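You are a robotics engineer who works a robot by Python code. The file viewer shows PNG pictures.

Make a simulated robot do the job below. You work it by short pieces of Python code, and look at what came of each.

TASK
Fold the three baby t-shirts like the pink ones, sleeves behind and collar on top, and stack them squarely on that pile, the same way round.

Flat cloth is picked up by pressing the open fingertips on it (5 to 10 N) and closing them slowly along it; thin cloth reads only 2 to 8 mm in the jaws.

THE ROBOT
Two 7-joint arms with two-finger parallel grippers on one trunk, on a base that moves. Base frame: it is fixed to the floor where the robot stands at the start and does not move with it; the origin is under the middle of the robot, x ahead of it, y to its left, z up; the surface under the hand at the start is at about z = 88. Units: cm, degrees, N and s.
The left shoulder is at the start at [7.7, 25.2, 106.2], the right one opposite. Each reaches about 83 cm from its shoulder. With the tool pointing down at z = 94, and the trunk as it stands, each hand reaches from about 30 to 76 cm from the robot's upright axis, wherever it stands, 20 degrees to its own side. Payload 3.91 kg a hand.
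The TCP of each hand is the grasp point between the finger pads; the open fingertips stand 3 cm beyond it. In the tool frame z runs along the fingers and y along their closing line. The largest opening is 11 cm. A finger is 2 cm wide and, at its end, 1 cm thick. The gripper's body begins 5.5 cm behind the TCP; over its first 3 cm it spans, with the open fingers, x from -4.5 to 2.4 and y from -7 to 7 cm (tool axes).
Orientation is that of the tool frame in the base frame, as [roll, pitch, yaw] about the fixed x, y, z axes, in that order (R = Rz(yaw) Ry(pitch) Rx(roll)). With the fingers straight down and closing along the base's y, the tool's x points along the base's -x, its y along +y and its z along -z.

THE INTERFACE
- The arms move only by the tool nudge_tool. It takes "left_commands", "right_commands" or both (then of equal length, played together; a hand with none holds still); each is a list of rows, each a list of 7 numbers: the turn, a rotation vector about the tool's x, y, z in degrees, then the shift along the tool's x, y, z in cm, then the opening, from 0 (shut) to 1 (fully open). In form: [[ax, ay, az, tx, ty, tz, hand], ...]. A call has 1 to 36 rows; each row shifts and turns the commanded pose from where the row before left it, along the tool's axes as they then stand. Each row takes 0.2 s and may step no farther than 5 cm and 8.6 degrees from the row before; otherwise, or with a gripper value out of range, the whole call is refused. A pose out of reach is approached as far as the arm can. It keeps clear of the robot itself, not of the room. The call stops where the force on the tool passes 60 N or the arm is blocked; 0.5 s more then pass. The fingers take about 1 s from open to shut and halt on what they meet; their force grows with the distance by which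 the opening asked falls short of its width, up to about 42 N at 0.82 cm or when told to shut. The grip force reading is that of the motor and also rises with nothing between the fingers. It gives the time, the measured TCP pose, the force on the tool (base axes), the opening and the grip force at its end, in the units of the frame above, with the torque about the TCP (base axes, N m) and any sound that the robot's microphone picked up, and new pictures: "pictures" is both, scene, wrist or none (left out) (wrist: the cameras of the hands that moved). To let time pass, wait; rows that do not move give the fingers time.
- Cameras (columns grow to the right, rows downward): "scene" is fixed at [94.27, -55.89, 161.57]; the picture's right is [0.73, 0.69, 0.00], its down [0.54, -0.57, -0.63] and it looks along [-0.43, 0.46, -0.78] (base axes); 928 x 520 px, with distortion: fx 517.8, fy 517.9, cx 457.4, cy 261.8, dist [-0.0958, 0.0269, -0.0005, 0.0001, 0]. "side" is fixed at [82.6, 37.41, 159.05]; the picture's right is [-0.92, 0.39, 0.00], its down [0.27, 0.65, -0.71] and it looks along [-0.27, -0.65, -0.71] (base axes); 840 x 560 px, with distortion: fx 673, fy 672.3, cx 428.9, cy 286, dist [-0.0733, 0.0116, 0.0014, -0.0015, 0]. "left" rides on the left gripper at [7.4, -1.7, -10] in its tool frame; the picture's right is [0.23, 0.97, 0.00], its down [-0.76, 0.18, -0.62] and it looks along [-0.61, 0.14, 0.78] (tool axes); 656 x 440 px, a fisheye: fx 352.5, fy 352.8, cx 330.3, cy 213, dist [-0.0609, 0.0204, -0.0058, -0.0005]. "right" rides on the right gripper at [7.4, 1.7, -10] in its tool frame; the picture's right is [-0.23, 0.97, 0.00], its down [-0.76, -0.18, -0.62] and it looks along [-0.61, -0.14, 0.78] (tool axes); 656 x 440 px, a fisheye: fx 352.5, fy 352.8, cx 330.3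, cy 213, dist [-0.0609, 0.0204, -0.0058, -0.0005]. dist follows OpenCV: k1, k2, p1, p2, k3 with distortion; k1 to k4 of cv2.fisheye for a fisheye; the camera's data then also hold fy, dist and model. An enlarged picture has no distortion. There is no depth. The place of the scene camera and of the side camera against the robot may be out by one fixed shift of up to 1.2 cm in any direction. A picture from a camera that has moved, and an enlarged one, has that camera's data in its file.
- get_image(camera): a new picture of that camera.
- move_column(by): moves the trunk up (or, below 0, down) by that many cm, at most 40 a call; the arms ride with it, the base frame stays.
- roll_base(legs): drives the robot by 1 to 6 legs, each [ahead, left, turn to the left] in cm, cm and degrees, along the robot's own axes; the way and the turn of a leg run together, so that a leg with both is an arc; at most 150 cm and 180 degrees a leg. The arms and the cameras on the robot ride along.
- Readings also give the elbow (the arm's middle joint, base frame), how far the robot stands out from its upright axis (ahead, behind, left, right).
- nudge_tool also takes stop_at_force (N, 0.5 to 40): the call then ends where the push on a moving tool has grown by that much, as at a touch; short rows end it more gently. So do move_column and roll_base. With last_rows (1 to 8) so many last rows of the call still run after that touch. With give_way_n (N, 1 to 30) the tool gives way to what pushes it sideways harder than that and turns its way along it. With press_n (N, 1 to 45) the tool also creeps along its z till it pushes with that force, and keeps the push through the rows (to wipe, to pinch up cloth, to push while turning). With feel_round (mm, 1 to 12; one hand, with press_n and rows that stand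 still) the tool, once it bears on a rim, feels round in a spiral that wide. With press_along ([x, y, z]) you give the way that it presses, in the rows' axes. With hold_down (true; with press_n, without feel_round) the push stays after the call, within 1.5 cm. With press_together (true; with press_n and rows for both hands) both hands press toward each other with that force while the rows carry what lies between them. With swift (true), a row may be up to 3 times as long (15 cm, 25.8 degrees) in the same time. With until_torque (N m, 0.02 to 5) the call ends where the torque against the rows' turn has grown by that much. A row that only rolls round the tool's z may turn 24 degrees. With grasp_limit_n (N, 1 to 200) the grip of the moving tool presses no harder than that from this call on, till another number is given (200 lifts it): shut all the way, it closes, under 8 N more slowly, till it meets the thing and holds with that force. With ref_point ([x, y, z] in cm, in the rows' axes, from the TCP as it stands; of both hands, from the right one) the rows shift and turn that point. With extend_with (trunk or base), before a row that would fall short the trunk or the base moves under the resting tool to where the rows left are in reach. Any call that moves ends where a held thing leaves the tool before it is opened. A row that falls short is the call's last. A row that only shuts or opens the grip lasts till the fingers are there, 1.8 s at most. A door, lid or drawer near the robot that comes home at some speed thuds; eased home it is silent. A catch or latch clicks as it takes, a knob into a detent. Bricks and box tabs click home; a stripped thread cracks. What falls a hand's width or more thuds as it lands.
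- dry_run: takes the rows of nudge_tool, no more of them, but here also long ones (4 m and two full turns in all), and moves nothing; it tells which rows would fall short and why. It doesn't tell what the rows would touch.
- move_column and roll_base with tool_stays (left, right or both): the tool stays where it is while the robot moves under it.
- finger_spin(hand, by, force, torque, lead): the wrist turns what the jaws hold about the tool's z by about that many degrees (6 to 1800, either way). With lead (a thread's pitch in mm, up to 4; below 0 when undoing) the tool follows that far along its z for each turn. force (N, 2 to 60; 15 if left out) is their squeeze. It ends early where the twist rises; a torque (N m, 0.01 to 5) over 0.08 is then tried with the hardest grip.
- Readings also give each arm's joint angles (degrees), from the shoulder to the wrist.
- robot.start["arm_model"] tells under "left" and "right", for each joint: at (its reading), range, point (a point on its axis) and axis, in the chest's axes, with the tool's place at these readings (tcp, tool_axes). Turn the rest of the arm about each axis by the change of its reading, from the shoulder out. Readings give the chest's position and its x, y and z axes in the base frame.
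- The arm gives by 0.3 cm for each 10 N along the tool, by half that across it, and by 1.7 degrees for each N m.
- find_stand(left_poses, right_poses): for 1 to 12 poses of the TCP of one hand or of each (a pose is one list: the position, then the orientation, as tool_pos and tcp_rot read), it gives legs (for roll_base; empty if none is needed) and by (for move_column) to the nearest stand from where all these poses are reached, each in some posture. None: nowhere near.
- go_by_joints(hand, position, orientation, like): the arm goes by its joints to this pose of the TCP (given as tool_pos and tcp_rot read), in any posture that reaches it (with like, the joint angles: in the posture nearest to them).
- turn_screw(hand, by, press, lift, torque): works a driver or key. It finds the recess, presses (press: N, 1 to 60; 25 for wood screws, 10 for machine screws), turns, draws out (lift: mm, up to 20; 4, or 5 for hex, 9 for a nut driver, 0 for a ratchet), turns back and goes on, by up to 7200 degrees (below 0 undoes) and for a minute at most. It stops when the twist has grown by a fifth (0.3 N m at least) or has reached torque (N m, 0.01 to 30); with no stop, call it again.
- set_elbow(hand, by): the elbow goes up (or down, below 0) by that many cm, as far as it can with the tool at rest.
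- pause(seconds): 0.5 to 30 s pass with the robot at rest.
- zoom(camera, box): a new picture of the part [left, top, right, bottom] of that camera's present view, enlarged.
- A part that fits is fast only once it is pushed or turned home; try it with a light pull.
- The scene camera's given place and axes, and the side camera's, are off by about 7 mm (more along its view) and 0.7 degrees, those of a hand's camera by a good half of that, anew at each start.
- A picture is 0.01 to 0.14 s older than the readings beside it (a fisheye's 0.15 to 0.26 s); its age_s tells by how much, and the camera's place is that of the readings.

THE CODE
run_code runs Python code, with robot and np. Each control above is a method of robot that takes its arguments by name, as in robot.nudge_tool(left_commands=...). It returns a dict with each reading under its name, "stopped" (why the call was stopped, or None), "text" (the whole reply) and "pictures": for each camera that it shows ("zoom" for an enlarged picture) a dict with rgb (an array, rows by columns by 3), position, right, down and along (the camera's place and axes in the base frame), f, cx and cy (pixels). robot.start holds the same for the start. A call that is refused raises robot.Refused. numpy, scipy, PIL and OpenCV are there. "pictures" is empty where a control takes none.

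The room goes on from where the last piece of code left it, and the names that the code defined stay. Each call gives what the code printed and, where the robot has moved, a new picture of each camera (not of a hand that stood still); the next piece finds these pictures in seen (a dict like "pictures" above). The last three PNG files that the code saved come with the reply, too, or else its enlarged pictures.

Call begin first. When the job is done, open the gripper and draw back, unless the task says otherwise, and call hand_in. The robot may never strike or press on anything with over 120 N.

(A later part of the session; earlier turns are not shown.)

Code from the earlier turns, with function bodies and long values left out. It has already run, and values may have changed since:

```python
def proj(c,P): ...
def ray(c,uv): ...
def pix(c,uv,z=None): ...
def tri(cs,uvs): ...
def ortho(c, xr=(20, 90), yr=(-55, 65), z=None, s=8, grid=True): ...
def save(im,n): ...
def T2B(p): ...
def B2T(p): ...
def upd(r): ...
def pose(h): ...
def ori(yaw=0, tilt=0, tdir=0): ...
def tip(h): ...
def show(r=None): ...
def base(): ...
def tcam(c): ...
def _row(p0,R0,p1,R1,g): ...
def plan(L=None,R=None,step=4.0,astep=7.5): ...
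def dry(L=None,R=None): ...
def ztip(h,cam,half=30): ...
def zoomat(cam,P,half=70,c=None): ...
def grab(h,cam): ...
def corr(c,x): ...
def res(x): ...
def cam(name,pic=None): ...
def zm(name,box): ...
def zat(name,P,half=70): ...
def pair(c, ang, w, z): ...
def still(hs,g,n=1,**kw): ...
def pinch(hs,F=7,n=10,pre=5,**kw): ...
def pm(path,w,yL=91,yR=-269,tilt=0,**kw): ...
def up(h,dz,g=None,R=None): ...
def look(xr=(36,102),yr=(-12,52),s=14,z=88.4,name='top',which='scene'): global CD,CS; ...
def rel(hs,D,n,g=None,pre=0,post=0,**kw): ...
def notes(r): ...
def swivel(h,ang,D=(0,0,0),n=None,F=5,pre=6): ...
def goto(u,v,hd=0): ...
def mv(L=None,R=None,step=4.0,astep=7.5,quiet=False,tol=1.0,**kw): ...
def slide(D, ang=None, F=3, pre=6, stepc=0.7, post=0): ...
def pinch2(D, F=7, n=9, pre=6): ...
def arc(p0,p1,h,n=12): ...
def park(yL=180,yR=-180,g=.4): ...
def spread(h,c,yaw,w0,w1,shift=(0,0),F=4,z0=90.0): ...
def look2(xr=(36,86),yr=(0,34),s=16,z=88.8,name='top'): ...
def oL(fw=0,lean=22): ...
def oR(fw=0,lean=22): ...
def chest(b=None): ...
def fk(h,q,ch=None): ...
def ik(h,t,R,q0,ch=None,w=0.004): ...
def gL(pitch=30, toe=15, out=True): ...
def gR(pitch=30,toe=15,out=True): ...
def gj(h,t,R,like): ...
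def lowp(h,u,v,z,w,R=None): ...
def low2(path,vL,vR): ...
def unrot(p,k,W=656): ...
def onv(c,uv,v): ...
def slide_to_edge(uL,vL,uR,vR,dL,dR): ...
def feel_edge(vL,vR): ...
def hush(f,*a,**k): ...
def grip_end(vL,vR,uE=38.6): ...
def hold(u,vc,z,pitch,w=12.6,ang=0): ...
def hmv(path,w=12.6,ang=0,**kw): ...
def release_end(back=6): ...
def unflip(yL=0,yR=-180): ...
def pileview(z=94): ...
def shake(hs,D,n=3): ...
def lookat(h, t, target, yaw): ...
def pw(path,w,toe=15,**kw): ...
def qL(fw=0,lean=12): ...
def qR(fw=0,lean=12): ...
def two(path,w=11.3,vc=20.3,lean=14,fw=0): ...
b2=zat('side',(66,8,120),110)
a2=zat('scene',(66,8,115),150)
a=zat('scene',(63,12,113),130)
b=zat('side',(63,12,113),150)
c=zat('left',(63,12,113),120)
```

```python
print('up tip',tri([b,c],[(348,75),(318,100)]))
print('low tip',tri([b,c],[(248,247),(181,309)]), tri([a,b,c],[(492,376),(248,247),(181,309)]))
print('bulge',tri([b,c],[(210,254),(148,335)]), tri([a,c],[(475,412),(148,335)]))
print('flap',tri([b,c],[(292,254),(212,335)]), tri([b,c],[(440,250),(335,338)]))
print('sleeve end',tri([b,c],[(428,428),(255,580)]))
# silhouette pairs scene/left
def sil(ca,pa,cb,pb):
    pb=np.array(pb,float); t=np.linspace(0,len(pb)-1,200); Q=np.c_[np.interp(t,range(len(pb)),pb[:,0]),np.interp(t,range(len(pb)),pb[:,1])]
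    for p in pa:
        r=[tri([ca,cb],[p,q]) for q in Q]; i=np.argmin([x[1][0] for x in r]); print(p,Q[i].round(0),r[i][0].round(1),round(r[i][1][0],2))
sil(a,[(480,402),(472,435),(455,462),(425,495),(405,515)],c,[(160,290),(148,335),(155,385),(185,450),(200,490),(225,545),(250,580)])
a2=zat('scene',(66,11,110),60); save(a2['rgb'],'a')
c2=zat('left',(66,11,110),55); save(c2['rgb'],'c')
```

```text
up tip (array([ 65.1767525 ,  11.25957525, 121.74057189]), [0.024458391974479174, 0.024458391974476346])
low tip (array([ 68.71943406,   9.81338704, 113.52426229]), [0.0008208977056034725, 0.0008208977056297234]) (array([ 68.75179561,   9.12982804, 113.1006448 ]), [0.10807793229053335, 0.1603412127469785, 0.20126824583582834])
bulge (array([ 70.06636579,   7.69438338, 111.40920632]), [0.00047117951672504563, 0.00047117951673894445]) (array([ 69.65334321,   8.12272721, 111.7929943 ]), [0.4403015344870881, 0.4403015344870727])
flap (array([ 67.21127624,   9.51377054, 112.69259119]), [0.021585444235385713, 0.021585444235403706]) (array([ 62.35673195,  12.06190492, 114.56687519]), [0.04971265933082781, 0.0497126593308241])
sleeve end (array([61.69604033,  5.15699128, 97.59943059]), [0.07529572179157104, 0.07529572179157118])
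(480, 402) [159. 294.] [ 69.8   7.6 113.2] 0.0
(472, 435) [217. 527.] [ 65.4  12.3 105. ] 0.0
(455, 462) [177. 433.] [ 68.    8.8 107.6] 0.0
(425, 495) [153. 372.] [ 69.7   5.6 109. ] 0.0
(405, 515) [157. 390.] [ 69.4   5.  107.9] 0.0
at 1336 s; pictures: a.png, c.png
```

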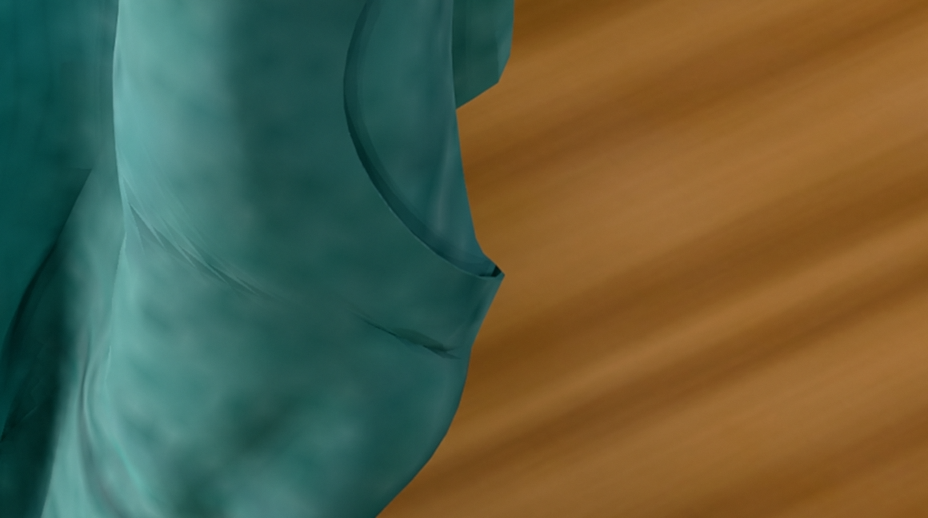

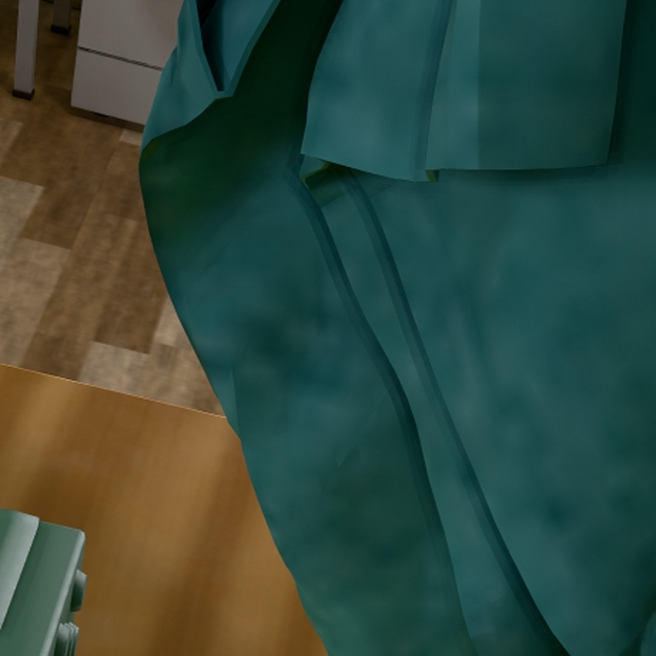

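```python
dry(R=[((59,4,137),ori(35,35,105))])
mv(R=[((59,4,137),ori(35,35,105))],L=[((66,27,113),)],astep=3,quiet=True); upd(robot.pause(seconds=2)); show()
a=zat('scene',(66,10,110),100); save(a['rgb'],'a')
b=zat('side',(66,10,110),110); save(b['rgb'],'b')
c=zat('left',(66,10,110),90); save(c['rgb'],'c')
```

```text
every row is in reach
L tip [ 65.83  27.14 113.07] z [ 0.   -1.   -0.07] y [-1.  0. -0.] F [ 0.2 -0.1  0. ] w 4.89 gf 0.1 q [88, 43, -72, 74, -20, 61, -86] elb [ 38.  61. 114.]
R tip [ 58.92   4.08 136.97] z [-0.15  0.55 -0.82] y [-0.53  0.66  0.54] F [ 0.2  0.1 -1.9] w 0.53 gf 41.0 q [127, 20, -56, 53, -63, 115, -159] elb [ 42. -18. 134.]
at 1341 s; pictures: scene, right, left, side, a.png, b.png, c.png
```

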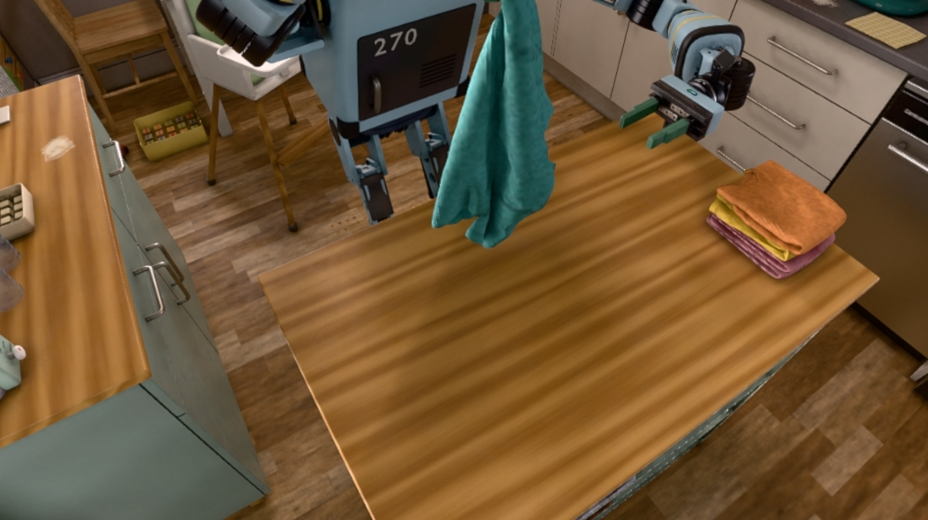

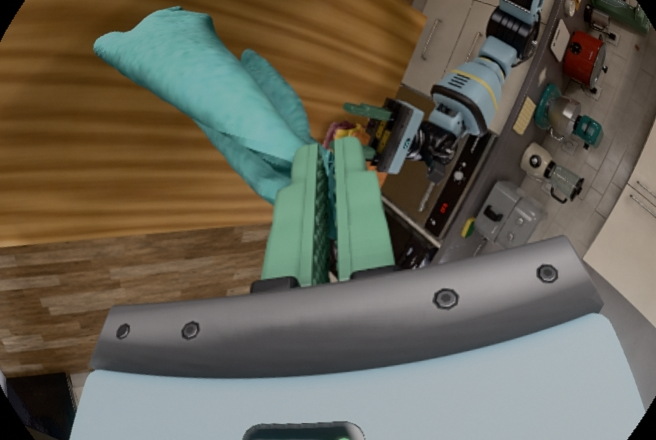

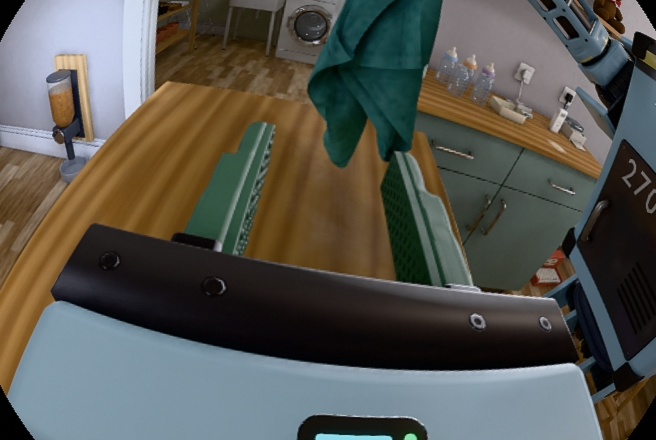

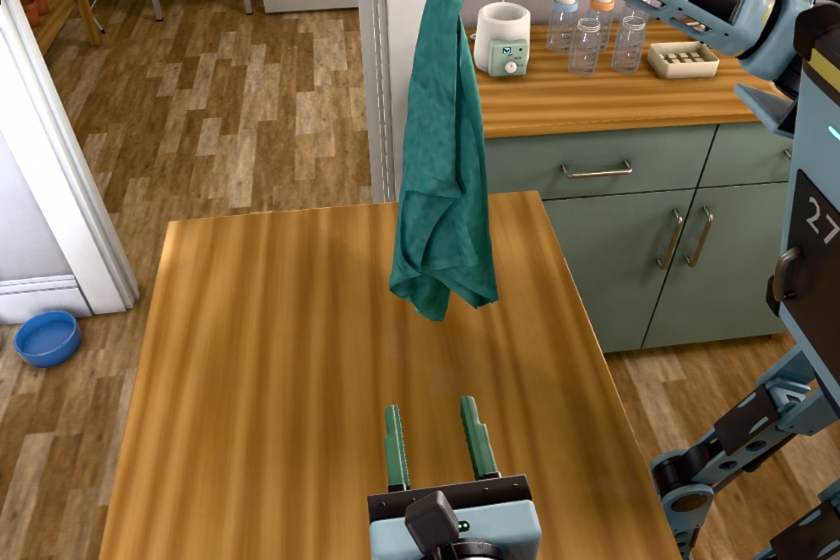

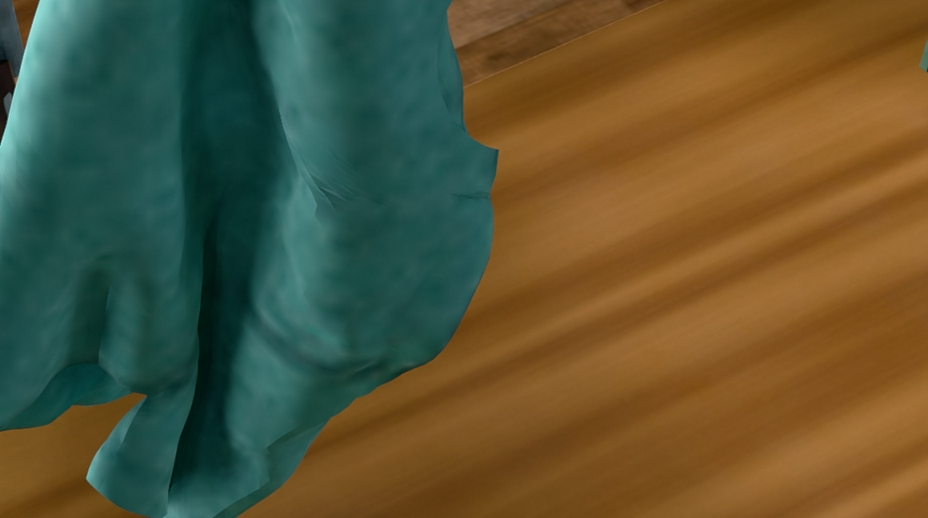

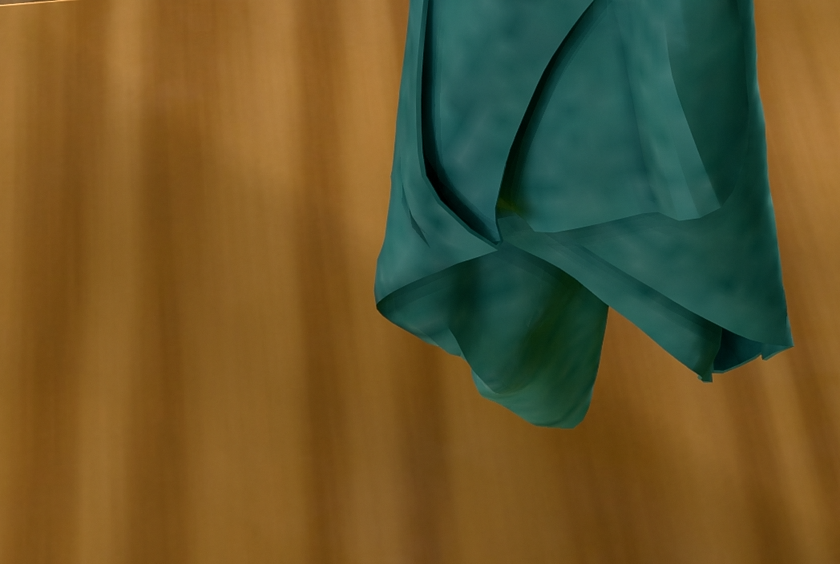

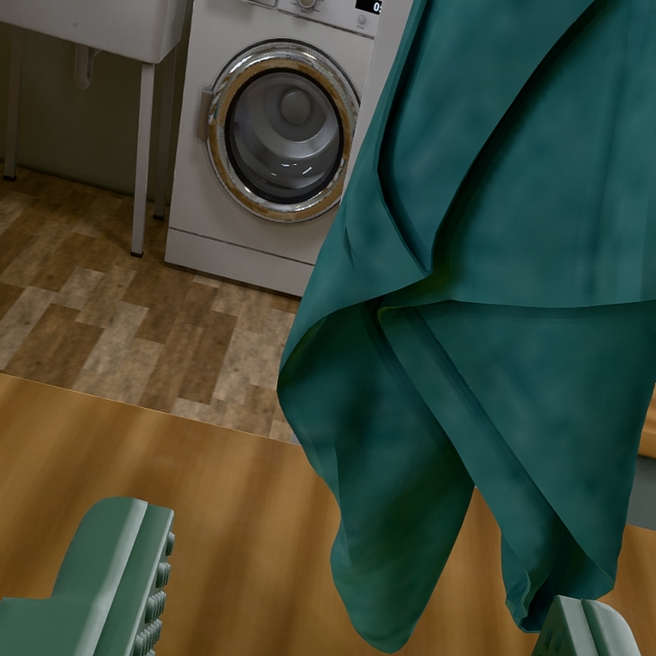

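```python
T0=tri([a,b,c],[(498,150),(497,246),(430,276)]); print(T0, tri([b,c],[(497,246),(430,276)]))
Ec=[(430,276),(380,297),(330,315),(298,340),(280,375),(280,405),(300,445),(335,495),(340,520),(332,560)]
sil(a,[(492,195),(490,240),(478,280),(460,320),(435,358),(400,375),(360,398)],c,Ec)
Eb=[(497,248),(450,262),(410,280),(380,300),(378,310),(410,332),(460,357),(475,385)]
print(); sil(a,[(492,195),(490,240),(478,280),(460,320),(435,358),(400,375),(360,398)],b,Eb)
print(); sil(b,Eb,c,Ec)
```

```text
(array([ 64.40647449,  11.99005847, 113.10324774]), [0.34042547225343983, 0.16166266361068624, 0.1927706814980861]) (array([ 64.28423244,  12.10916414, 113.28852827]), [0.013984656334688395, 0.013984656334656986])
(492, 195) [367. 302.] [ 65.6  11.2 112.1] 0.0
(490, 240) [325. 319.] [ 66.4  10.6 111.2] 0.0
(478, 280) [298. 340.] [ 67.    9.8 110.3] 0.01
(460, 320) [316. 468.] [ 65.8  10.6 107.2] 0.0
(435, 358) [280. 406.] [ 67.1   8.4 107.7] 0.02
(400, 375) [304. 450.] [ 66.1   7.9 106.4] 0.0
(360, 398) [318. 471.] [ 65.5   6.9 105.3] 0.0

(492, 195) [445. 264.] [ 65.5  11.3 112. ] 0.01
(490, 240) [413. 279.] [ 66.3  10.7 111. ] 0.0
(478, 280) [434. 344.] [ 65.9  11.  108.8] 0.0
(460, 320) [401. 326.] [ 66.6   9.7 108.3] 0.0
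(435, 358) [378. 308.] [ 67.1   8.4 107.7] 0.0
(400, 375) [422. 338.] [ 66.    8.1 106.1] 0.0
(360, 398) [404. 284.] [ 66.3   6.2 106.4] 0.0

(497, 248) [430. 276.] [ 64.3  12.2 113.3] 0.01
(450, 262) [373. 299.] [ 65.4  11.5 112.3] 0.0
(410, 280) [326. 318.] [ 66.4  11.1 111.4] 0.01
(380, 300) [287. 362.] [ 67.2  10.  109.7] 0.0
(378, 310) [280. 389.] [ 67.2   9.3 108.6] 0.0
(410, 332) [319. 324.] [ 66.7  13.7 112.2] 0.0
(460, 357) [335. 495.] [ 64.9   8.2 105.3] 0.0
(475, 385) [396. 290.] [ 65.6  17.9 114.6] 0.01
at 1341 s; pictures: none, as the robot has not moved
```

```python
RL=ori(90,98,-90)
mv(L=[((67.0,16,108.7),RL,.32)],quiet=True,step=2)
mv(L=[((67.0,8.0,109.8),RL,.32)],step=1)
a=zat('scene',(66,10,110),70); save(a['rgb'],'a')
c=zat('left',(66,9,110),120); save(c['rgb'],'c')
```

```text
L tip [ 66.94   8.02 109.83] z [ 0.   -0.99  0.14] y [-1. -0.  0.] F [-0.2 -0.6 -0.2] w 3.55 gf 0.0 q [80, 17, -69, 62, -17, 50, -98] elb [ 42.  48. 109.]
R tip [ 58.91   4.06 136.97] z [-0.15  0.55 -0.82] y [-0.53  0.66  0.54] F [-0.3 -0.3 -0.1] w 0.53 gf 40.7 q [126, 20, -57, 53, -63, 115, -159] elb [ 42. -19. 134.]
at 1345 s; pictures: scene, left, side, a.png, c.png
```

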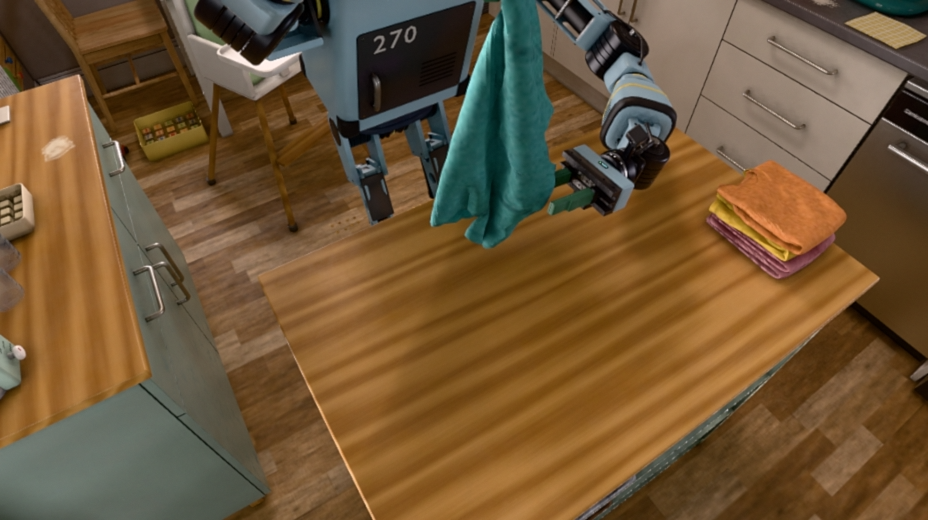

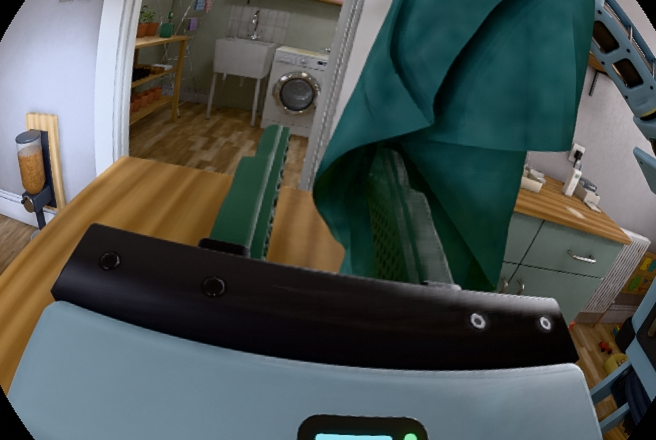

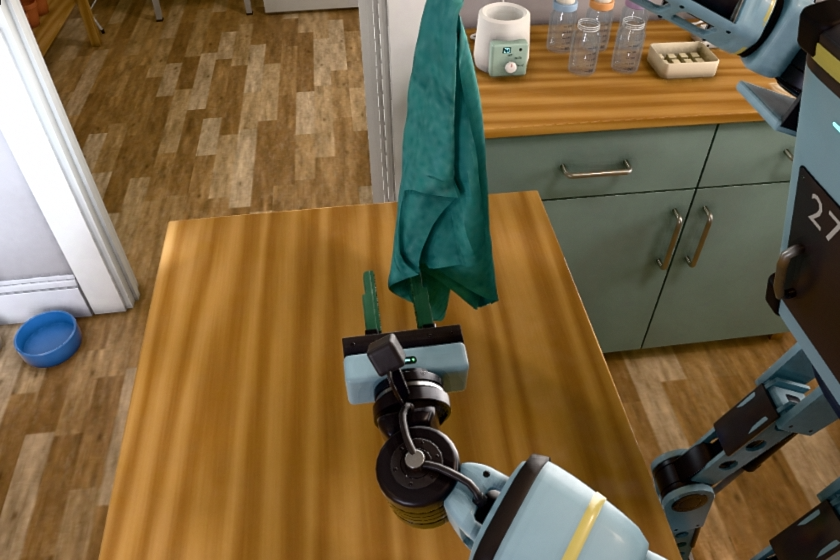

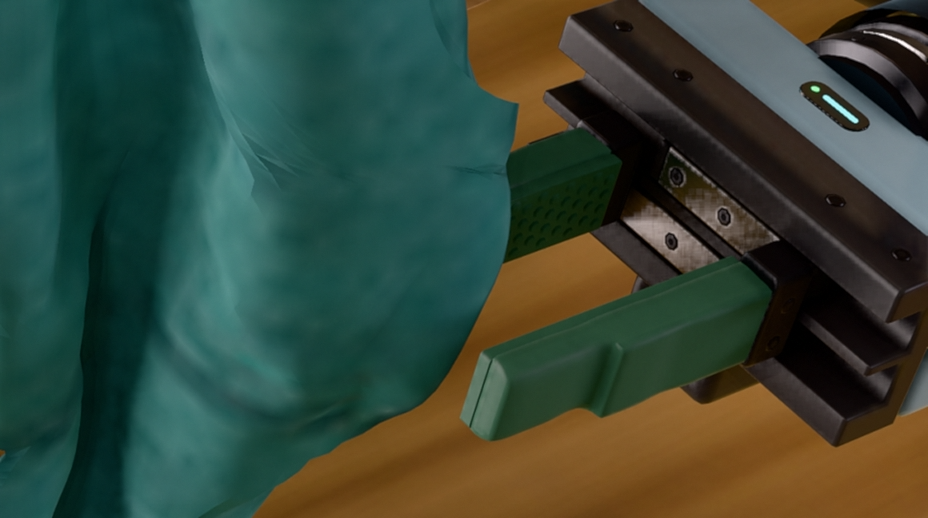

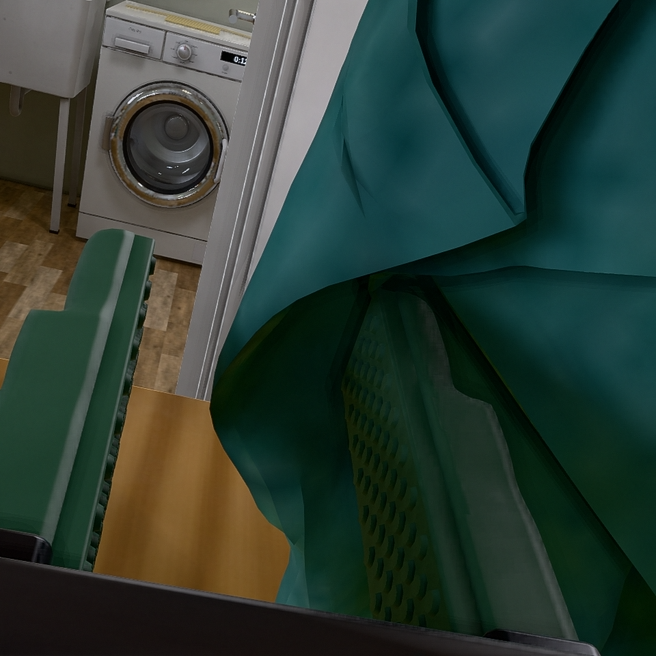

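```python
still('L',0,n=6); still('L',0,n=3); show()
c=zat('left',(66,9,110),120); save(c['rgb'],'c')
mv(L=[((66,14,116),ori(90,80,-90)),((64,19,124),ori(90,50,-90))],R=[((60,0,133),ori(10,35,80)),((62,-6,128),ori(-30,30,60))],step=2)
```

```text
L tip [ 66.96   8.03 109.83] z [ 0.01 -0.99  0.14] y [-1.   -0.    0.01] F [-1.   0.3  0.5] w 0.22 gf 42.6 q [80, 17, -69, 62, -17, 50, -98] elb [ 42.  48. 109.]
R tip [ 58.92   4.08 136.97] z [-0.15  0.55 -0.82] y [-0.53  0.66  0.54] F [-0.   0.1 -1.7] w 0.53 gf 41.1 q [126, 20, -57, 53, -63, 115, -159] elb [ 42. -19. 134.]
L tip [ 63.84  18.96 124.1 ] z [-0.   -0.77 -0.64] y [-1.  0. -0.] F [-1.   0.2  0.5] w 0.22 gf 42.1 q [127, 30, -96, 75, -37, 64, -51] elb [ 40.  55. 133.]
R tip [ 62.    -6.04 128.07] z [ 0.26  0.44 -0.86] y [0.43 0.75 0.51] F [-0.5  0.9 -0.1] w 0.53 gf 40.8 q [117, 45, -62, 86, -76, 96, -102] elb [ 37. -31. 129.]
at 1353 s; pictures: scene, right, left, side, c.png
```

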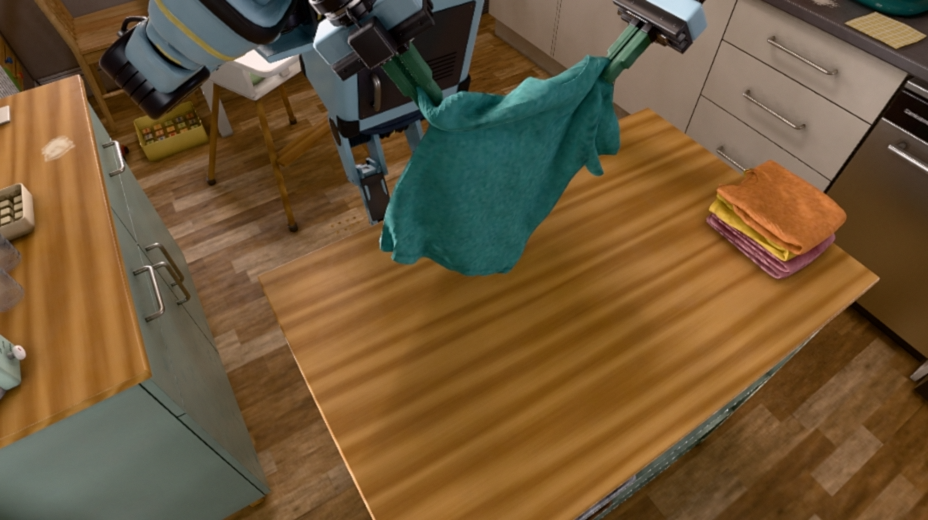

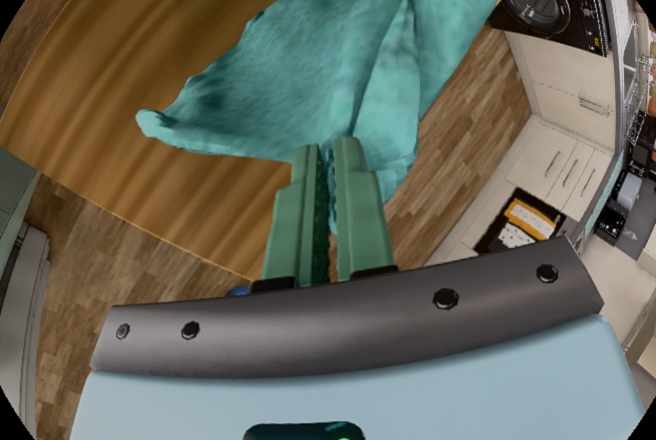

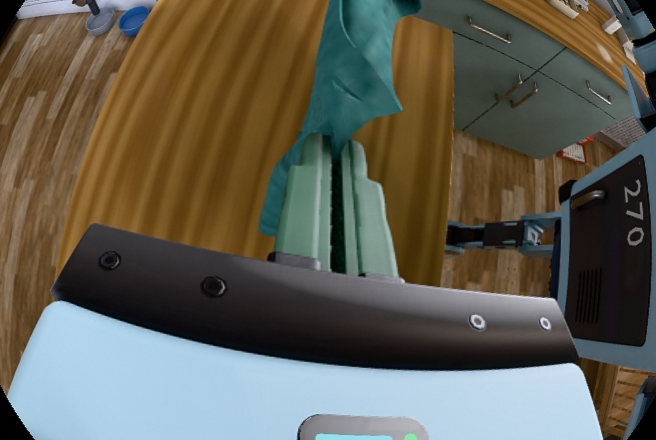

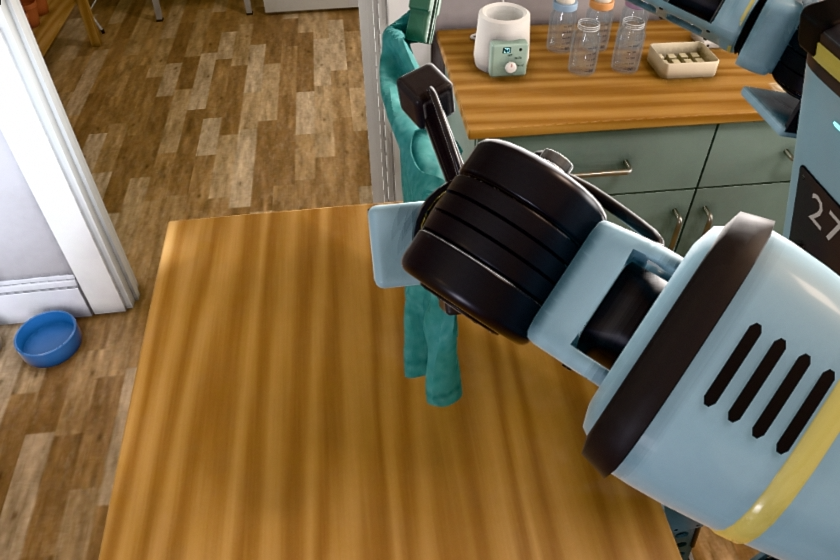

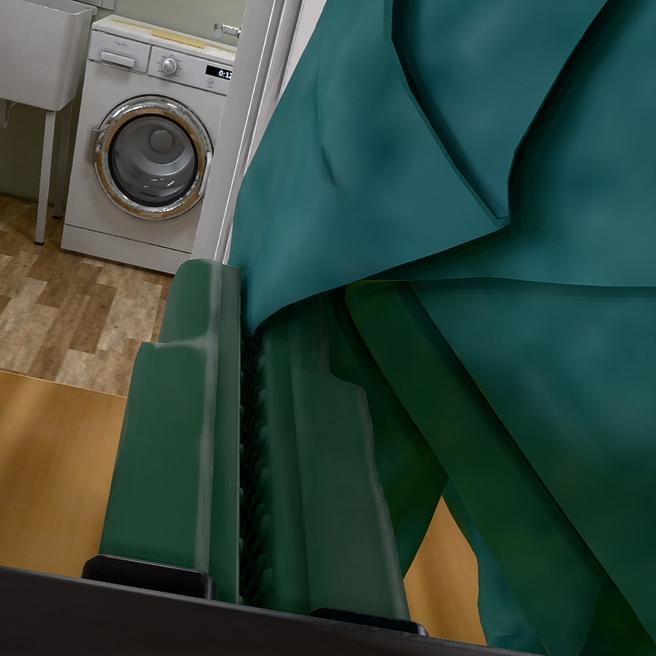

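```python
mv(L=[((60,17,131),ori(70,25,-60))],R=[((60,0,122),ori(-50,35,70))],step=2,quiet=True)
still('R',.6,n=4); still('R',.6,n=3)
mv(R=[((57,-8,126),),((52,-16,120),ori(-90,60,90))],quiet=True)
mv(L=[((56,15,133),ori(25,20,13))],step=2,astep=4,quiet=True); upd(robot.pause(seconds=1.5)); show()
a=zat('scene',(56,12,112),170); save(a['rgb'],'a')
```

```text
L tip [ 55.84  15.05 133.01] z [ 0.33  0.08 -0.94] y [-0.41  0.91 -0.07] F [ 0.9 -0.1 -1.3] w 0.22 gf 42.2 q [154, 3, -101, 71, -62, 95, -91] elb [ 35.  40. 147.]
R tip [ 51.96 -16.12 120.07] z [-0.01  0.87 -0.5 ] y [ 1.  0. -0.] F [-0.7 -0.1 -0.7] w 6.64 gf 0.0 q [94, 75, -60, 93, -36, 85, -65] elb [ 23. -41. 121.]
at 1370 s; pictures: scene, right, left, side, a.png
```

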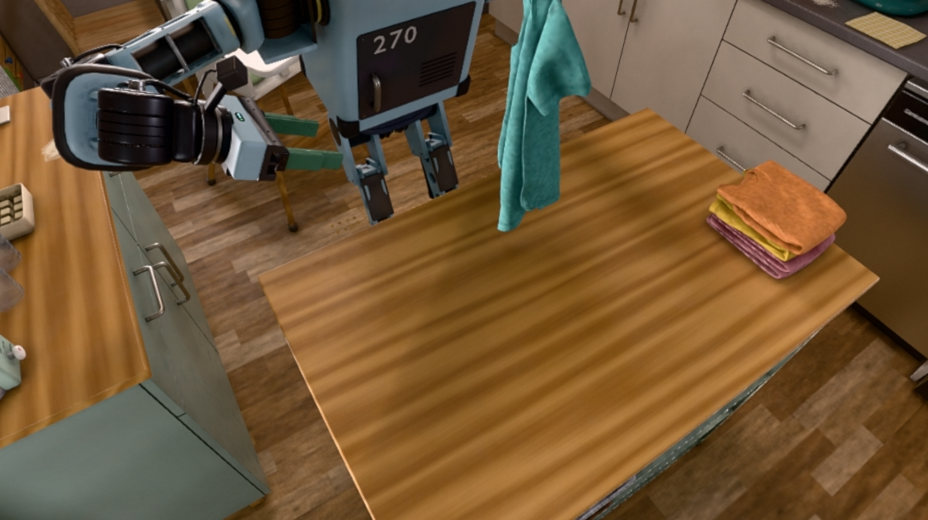

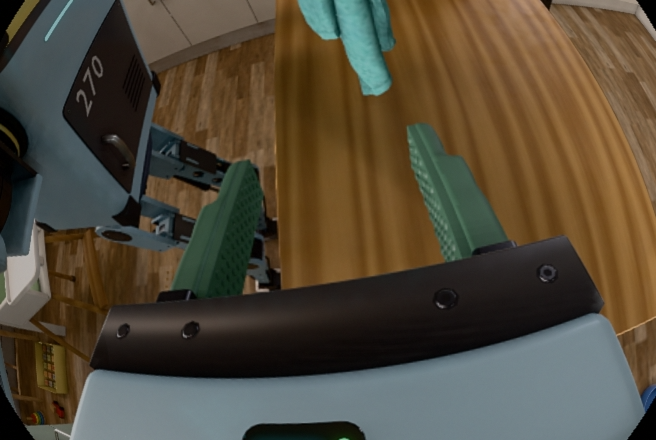

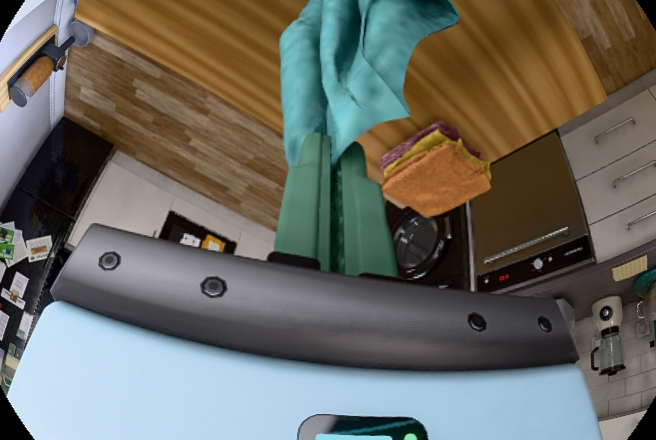

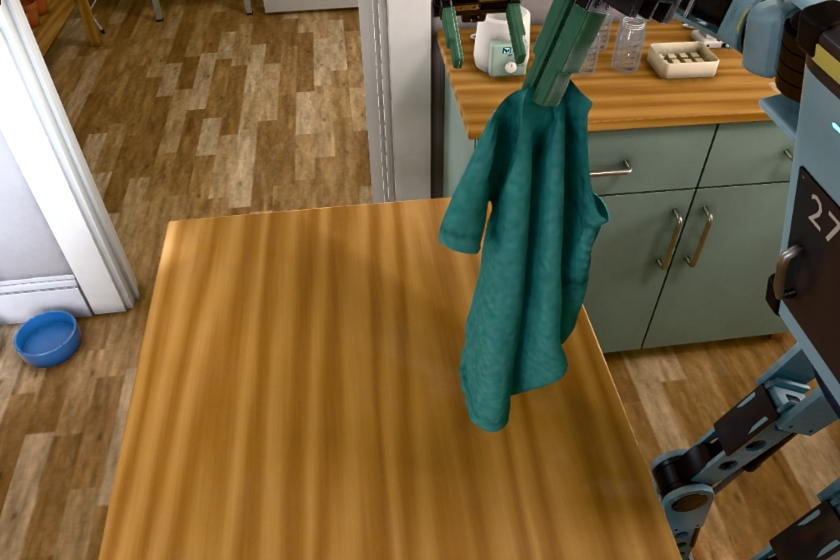

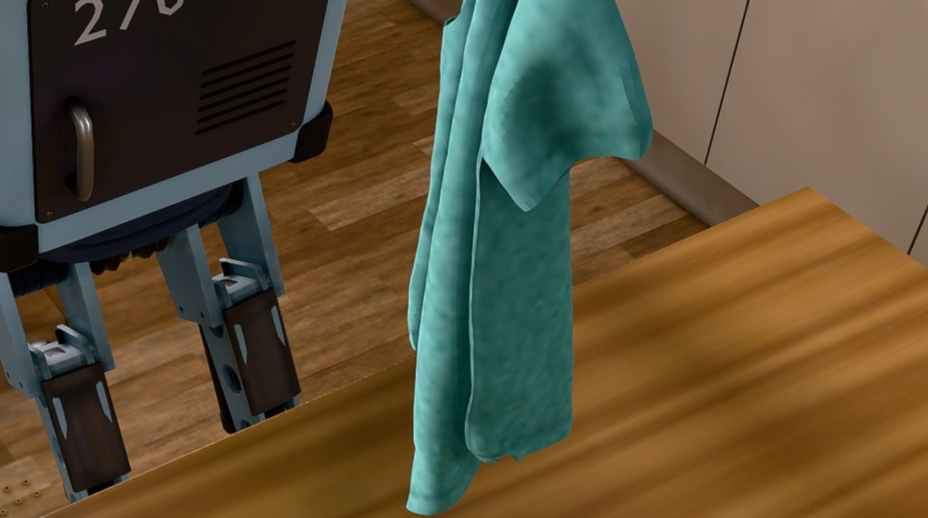

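```python
mv(L=[((58,15,131),ori(115,15,-40))],R=[((56,-10,118),ori(-90,84,90),.42)],step=2,astep=4,quiet=True); upd(robot.pause(seconds=2)); show()
a=zat('scene',(58,9,115),110); save(a['rgb'],'a')
c=zat('right',(58,9,115),130); save(c['rgb'],'c')
```

```text
L tip [ 58.2   14.95 130.87] z [ 0.2  -0.17 -0.97] y [-0.9  -0.43 -0.11] F [ 0.5 -0.3 -1.1] w 0.22 gf 42.0 q [155, 7, -112, 70, -45, 82, -9] elb [ 35.  42. 146.]
R tip [ 56.04  -9.86 117.93] z [ 0.    0.99 -0.11] y [ 1. -0.  0.] F [-0.1 -0.8  0.2] w 4.67 gf 0.0 q [82, 68, -61, 91, -18, 71, -81] elb [ 26. -39. 117.]
at 1378 s; pictures: scene, right, left, side, a.png, c.png
```

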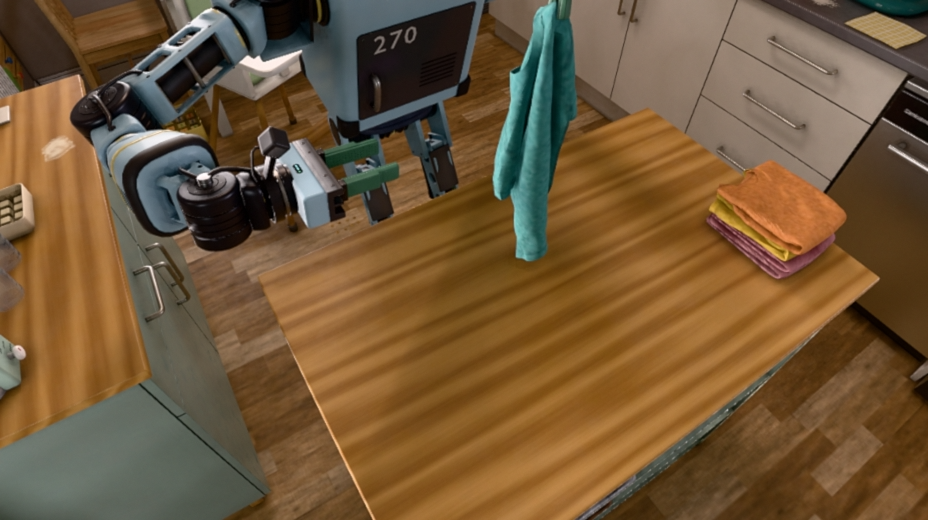

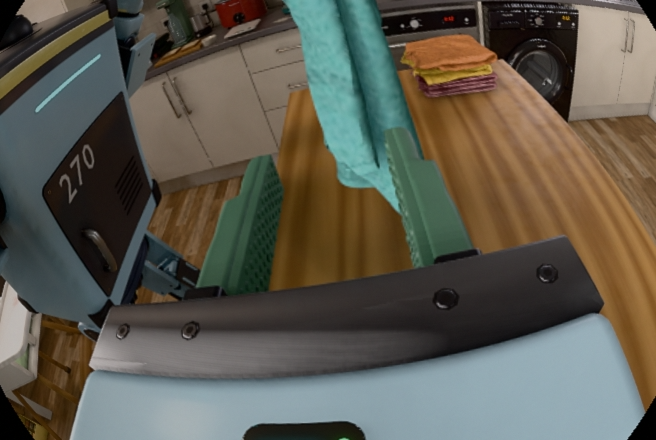

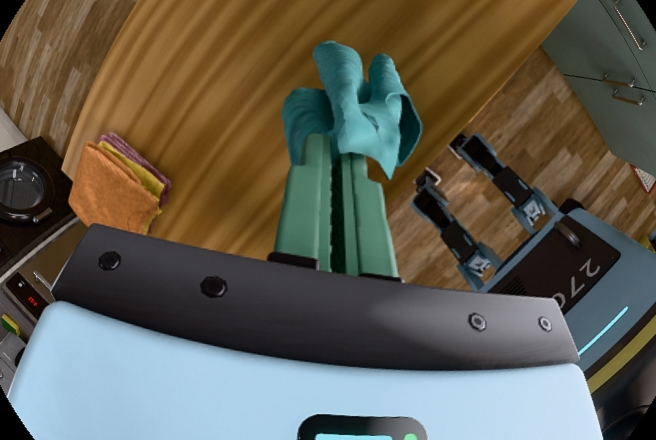

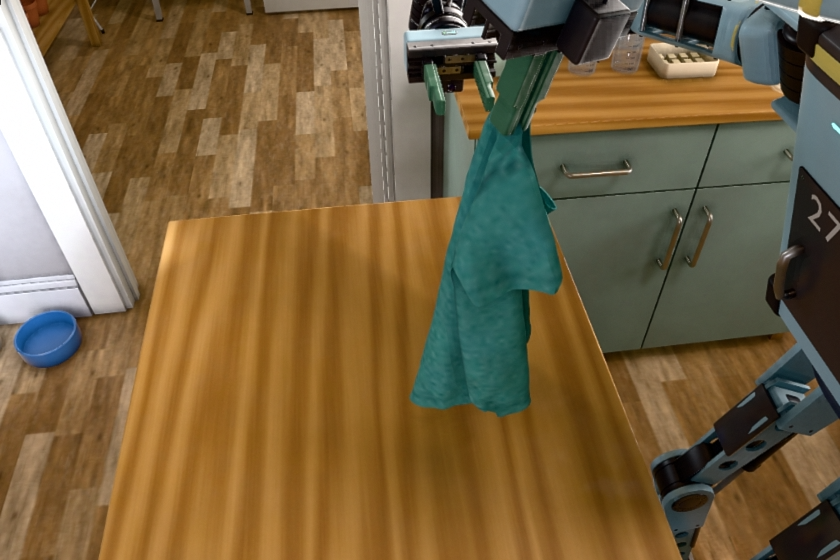

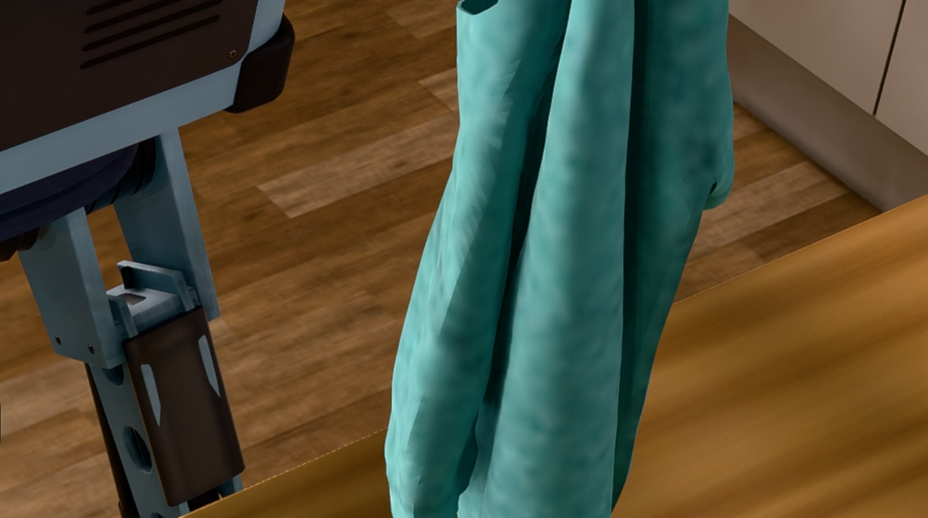

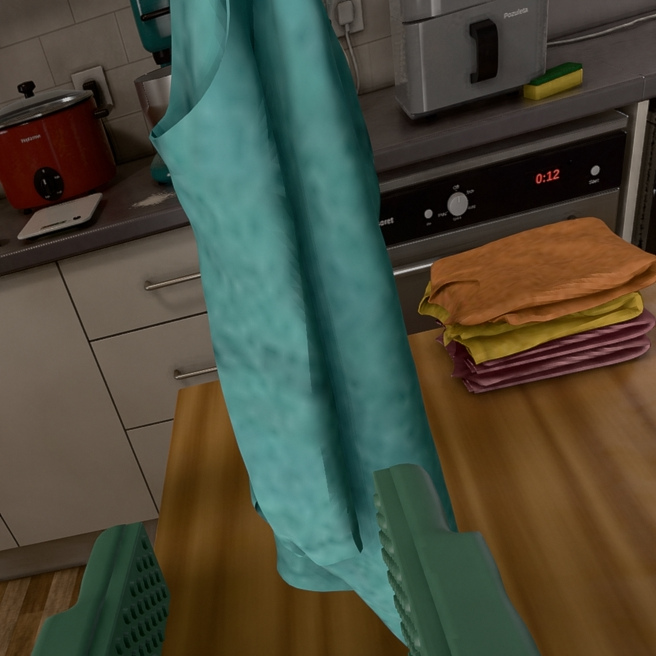

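```python
RR=ori(-125,84,55)
mv(L=[((60,15,131),ori(165,15,10))],R=[((49,0,121),RR,.42)],step=2,astep=4,quiet=True); upd(robot.pause(seconds=2)); show()
a=zat('scene',(58,10,119),90); save(a['rgb'],'a')
c=zat('right',(58,10,117),130); save(c['rgb'],'c')
```

```text
L tip [ 59.82  14.98 131.04] z [ 0.25  0.05 -0.97] y [-0.24 -0.96 -0.11] F [-0.   0.1 -0.5] w 0.22 gf 41.7 q [156, -2, -117, 60, -48, 89, 37] elb [ 35.  37. 147.]
R tip [4.9180e+01 3.0000e-02 1.2108e+02] z [ 0.57  0.81 -0.11] y [ 0.82 -0.58 -0.  ] F [0.3 0.9 0.1] w 4.67 gf 0.0 q [34, 59, -2, 144, -99, 40, 3] elb [ 20. -38. 107.]
at 1385 s; pictures: scene, right, left, side, a.png, c.png
```

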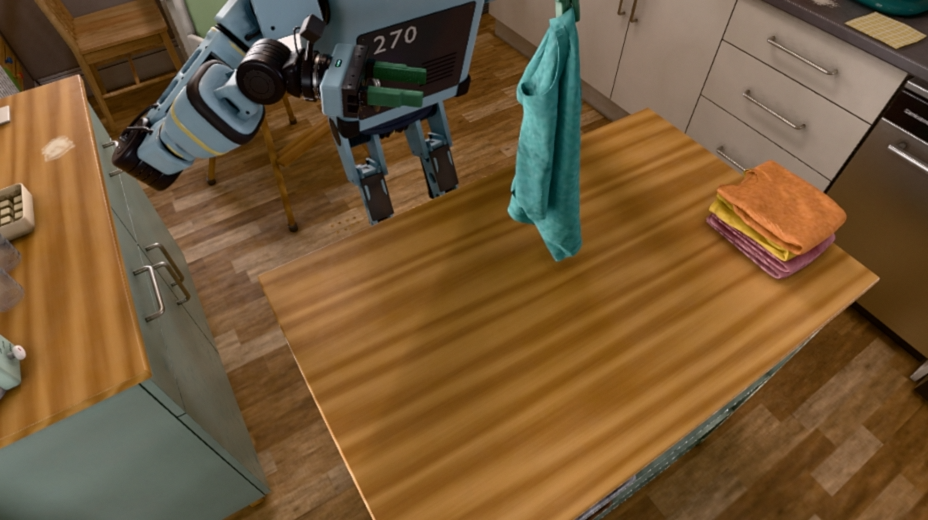

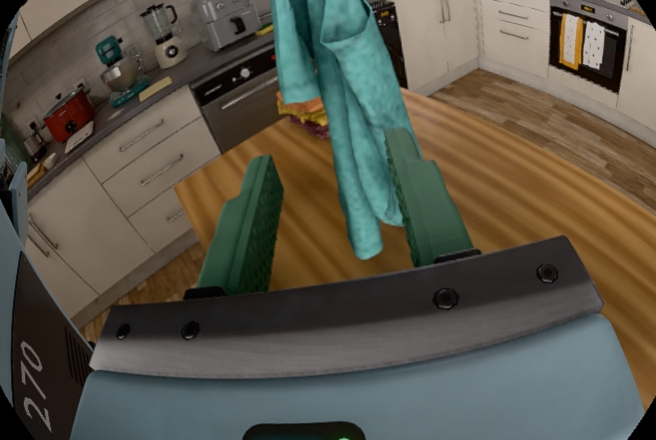

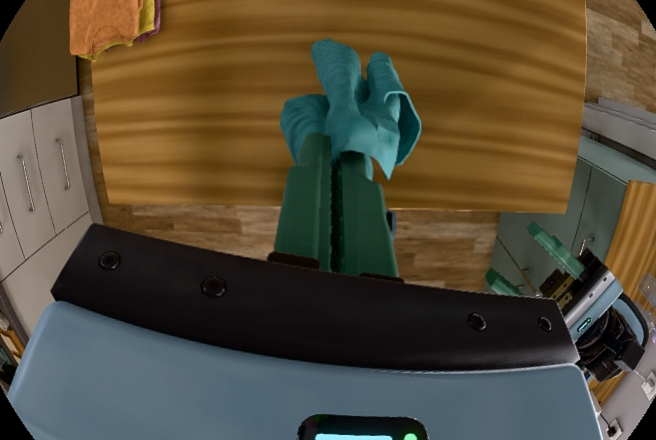

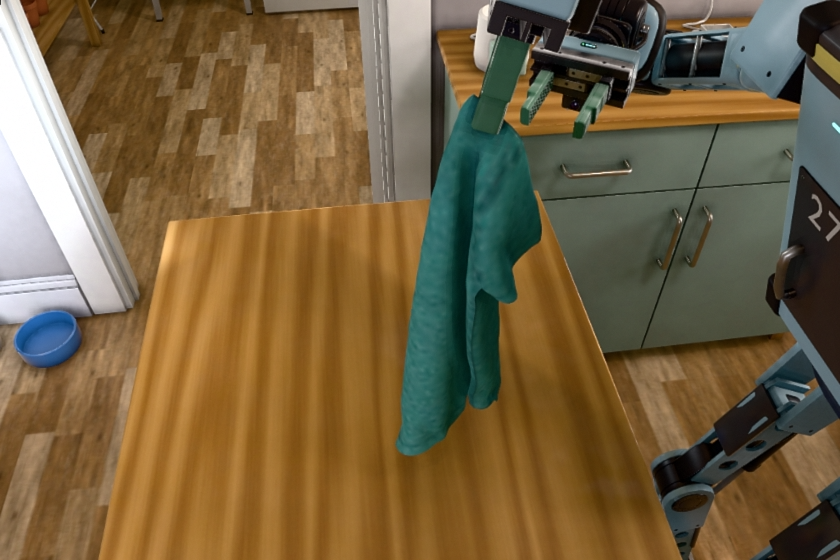

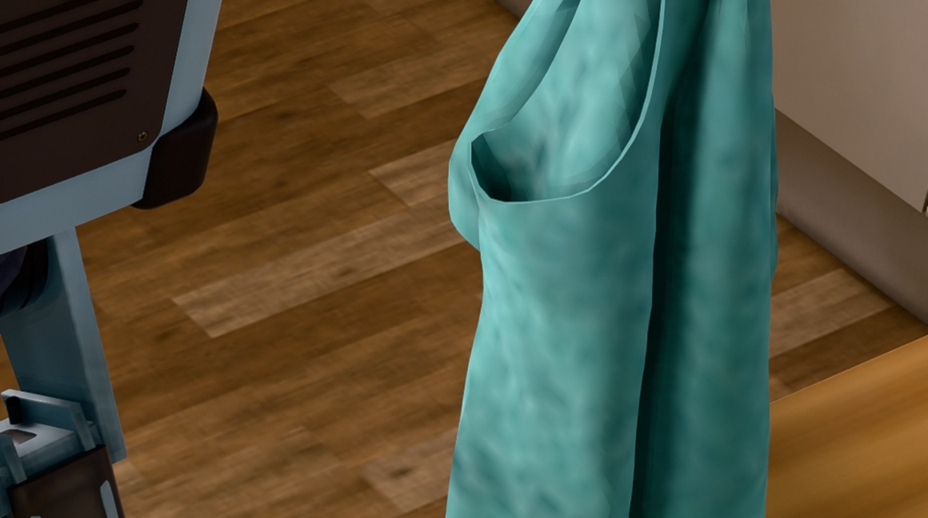

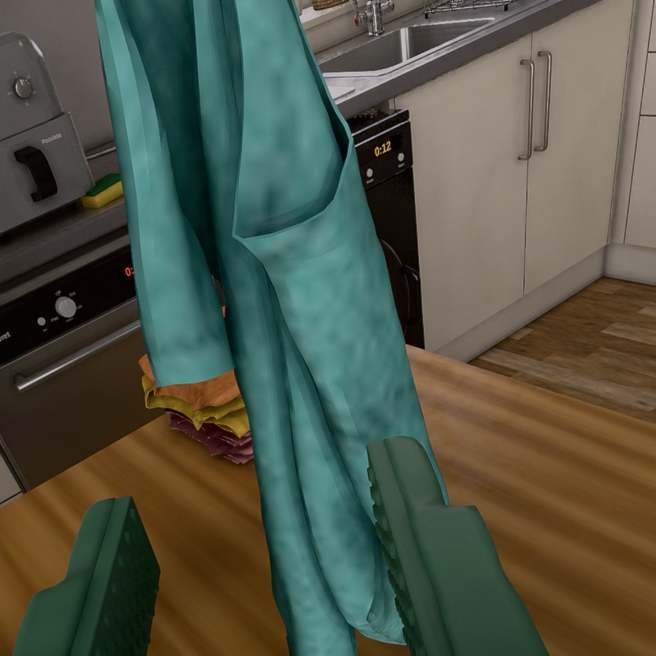

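```python
c1=c
print(tri([a,c1],[(482,135),(233,236)]),tri([a,c1],[(471,143),(233,236)]))
RR2=ori(-150,80,30)
dry(R=[((47,6,119),RR2,.42)])
mv(R=[((47,6,119),RR2,.42)],quiet=True); show()
c2=zat('right',(57,10,117),130); save(c2['rgb'],'c')
```

```text
(array([ 56.85193723,  11.17098989, 122.21812173]), [0.048984567996426094, 0.04898456799641995]) (array([ 56.76921534,  10.90697806, 122.17526286]), [0.18216031388232404, 0.1821603138822918])
right hand would fall short: row 1 (row 1: joint 4 at its end (1 is at the shoulder); short by 7.7 cm and 25.0 degrees; the last pose is in reach with the trunk moved by -45.0 cm; with extend_with the robot looks for a place from which the rows are in reach)
  >> right hand out of reach, approached as far as the arm can: row 1 (row 1: joint 4 at its end (1 is at the shoulder); short by 1.9 cm and 6.0 degrees)
  !! right off by 6.7 cm 24.6 deg
L tip [ 59.82  14.98 131.03] z [ 0.25  0.05 -0.97] y [-0.24 -0.96 -0.11] F [ 0.3 -0.7 -0.7] w 0.22 gf 42.2 q [156, -2, -117, 60, -48, 89, 37] elb [ 35.  37. 147.]
R tip [4.9260e+01 2.0000e-02 1.2099e+02] z [ 0.58  0.81 -0.11] y [ 0.81 -0.58 -0.  ] F [-0.3  0.8 -0.6] w 4.67 gf 0.1 q [34, 59, -2, 144, -100, 40, 5] elb [ 20. -38. 107.]
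Traceback (most recent call last):
  File "code189", line 5, in <module>
    mv(R=[((47,6,119),RR2,.42)],quiet=True); show()
    ~~^^^^^^^^^^^^^^^^^^^^^^^^^^^^^^^^^^^^^
  File "code32", line 17, in mv
    if bad: raise RuntimeError('fell short')
            ^^^^^^^^^^^^^^^^^^^^^^^^^^^^^^^^
RuntimeError: fell short
at 1386 s; pictures: scene, side
```

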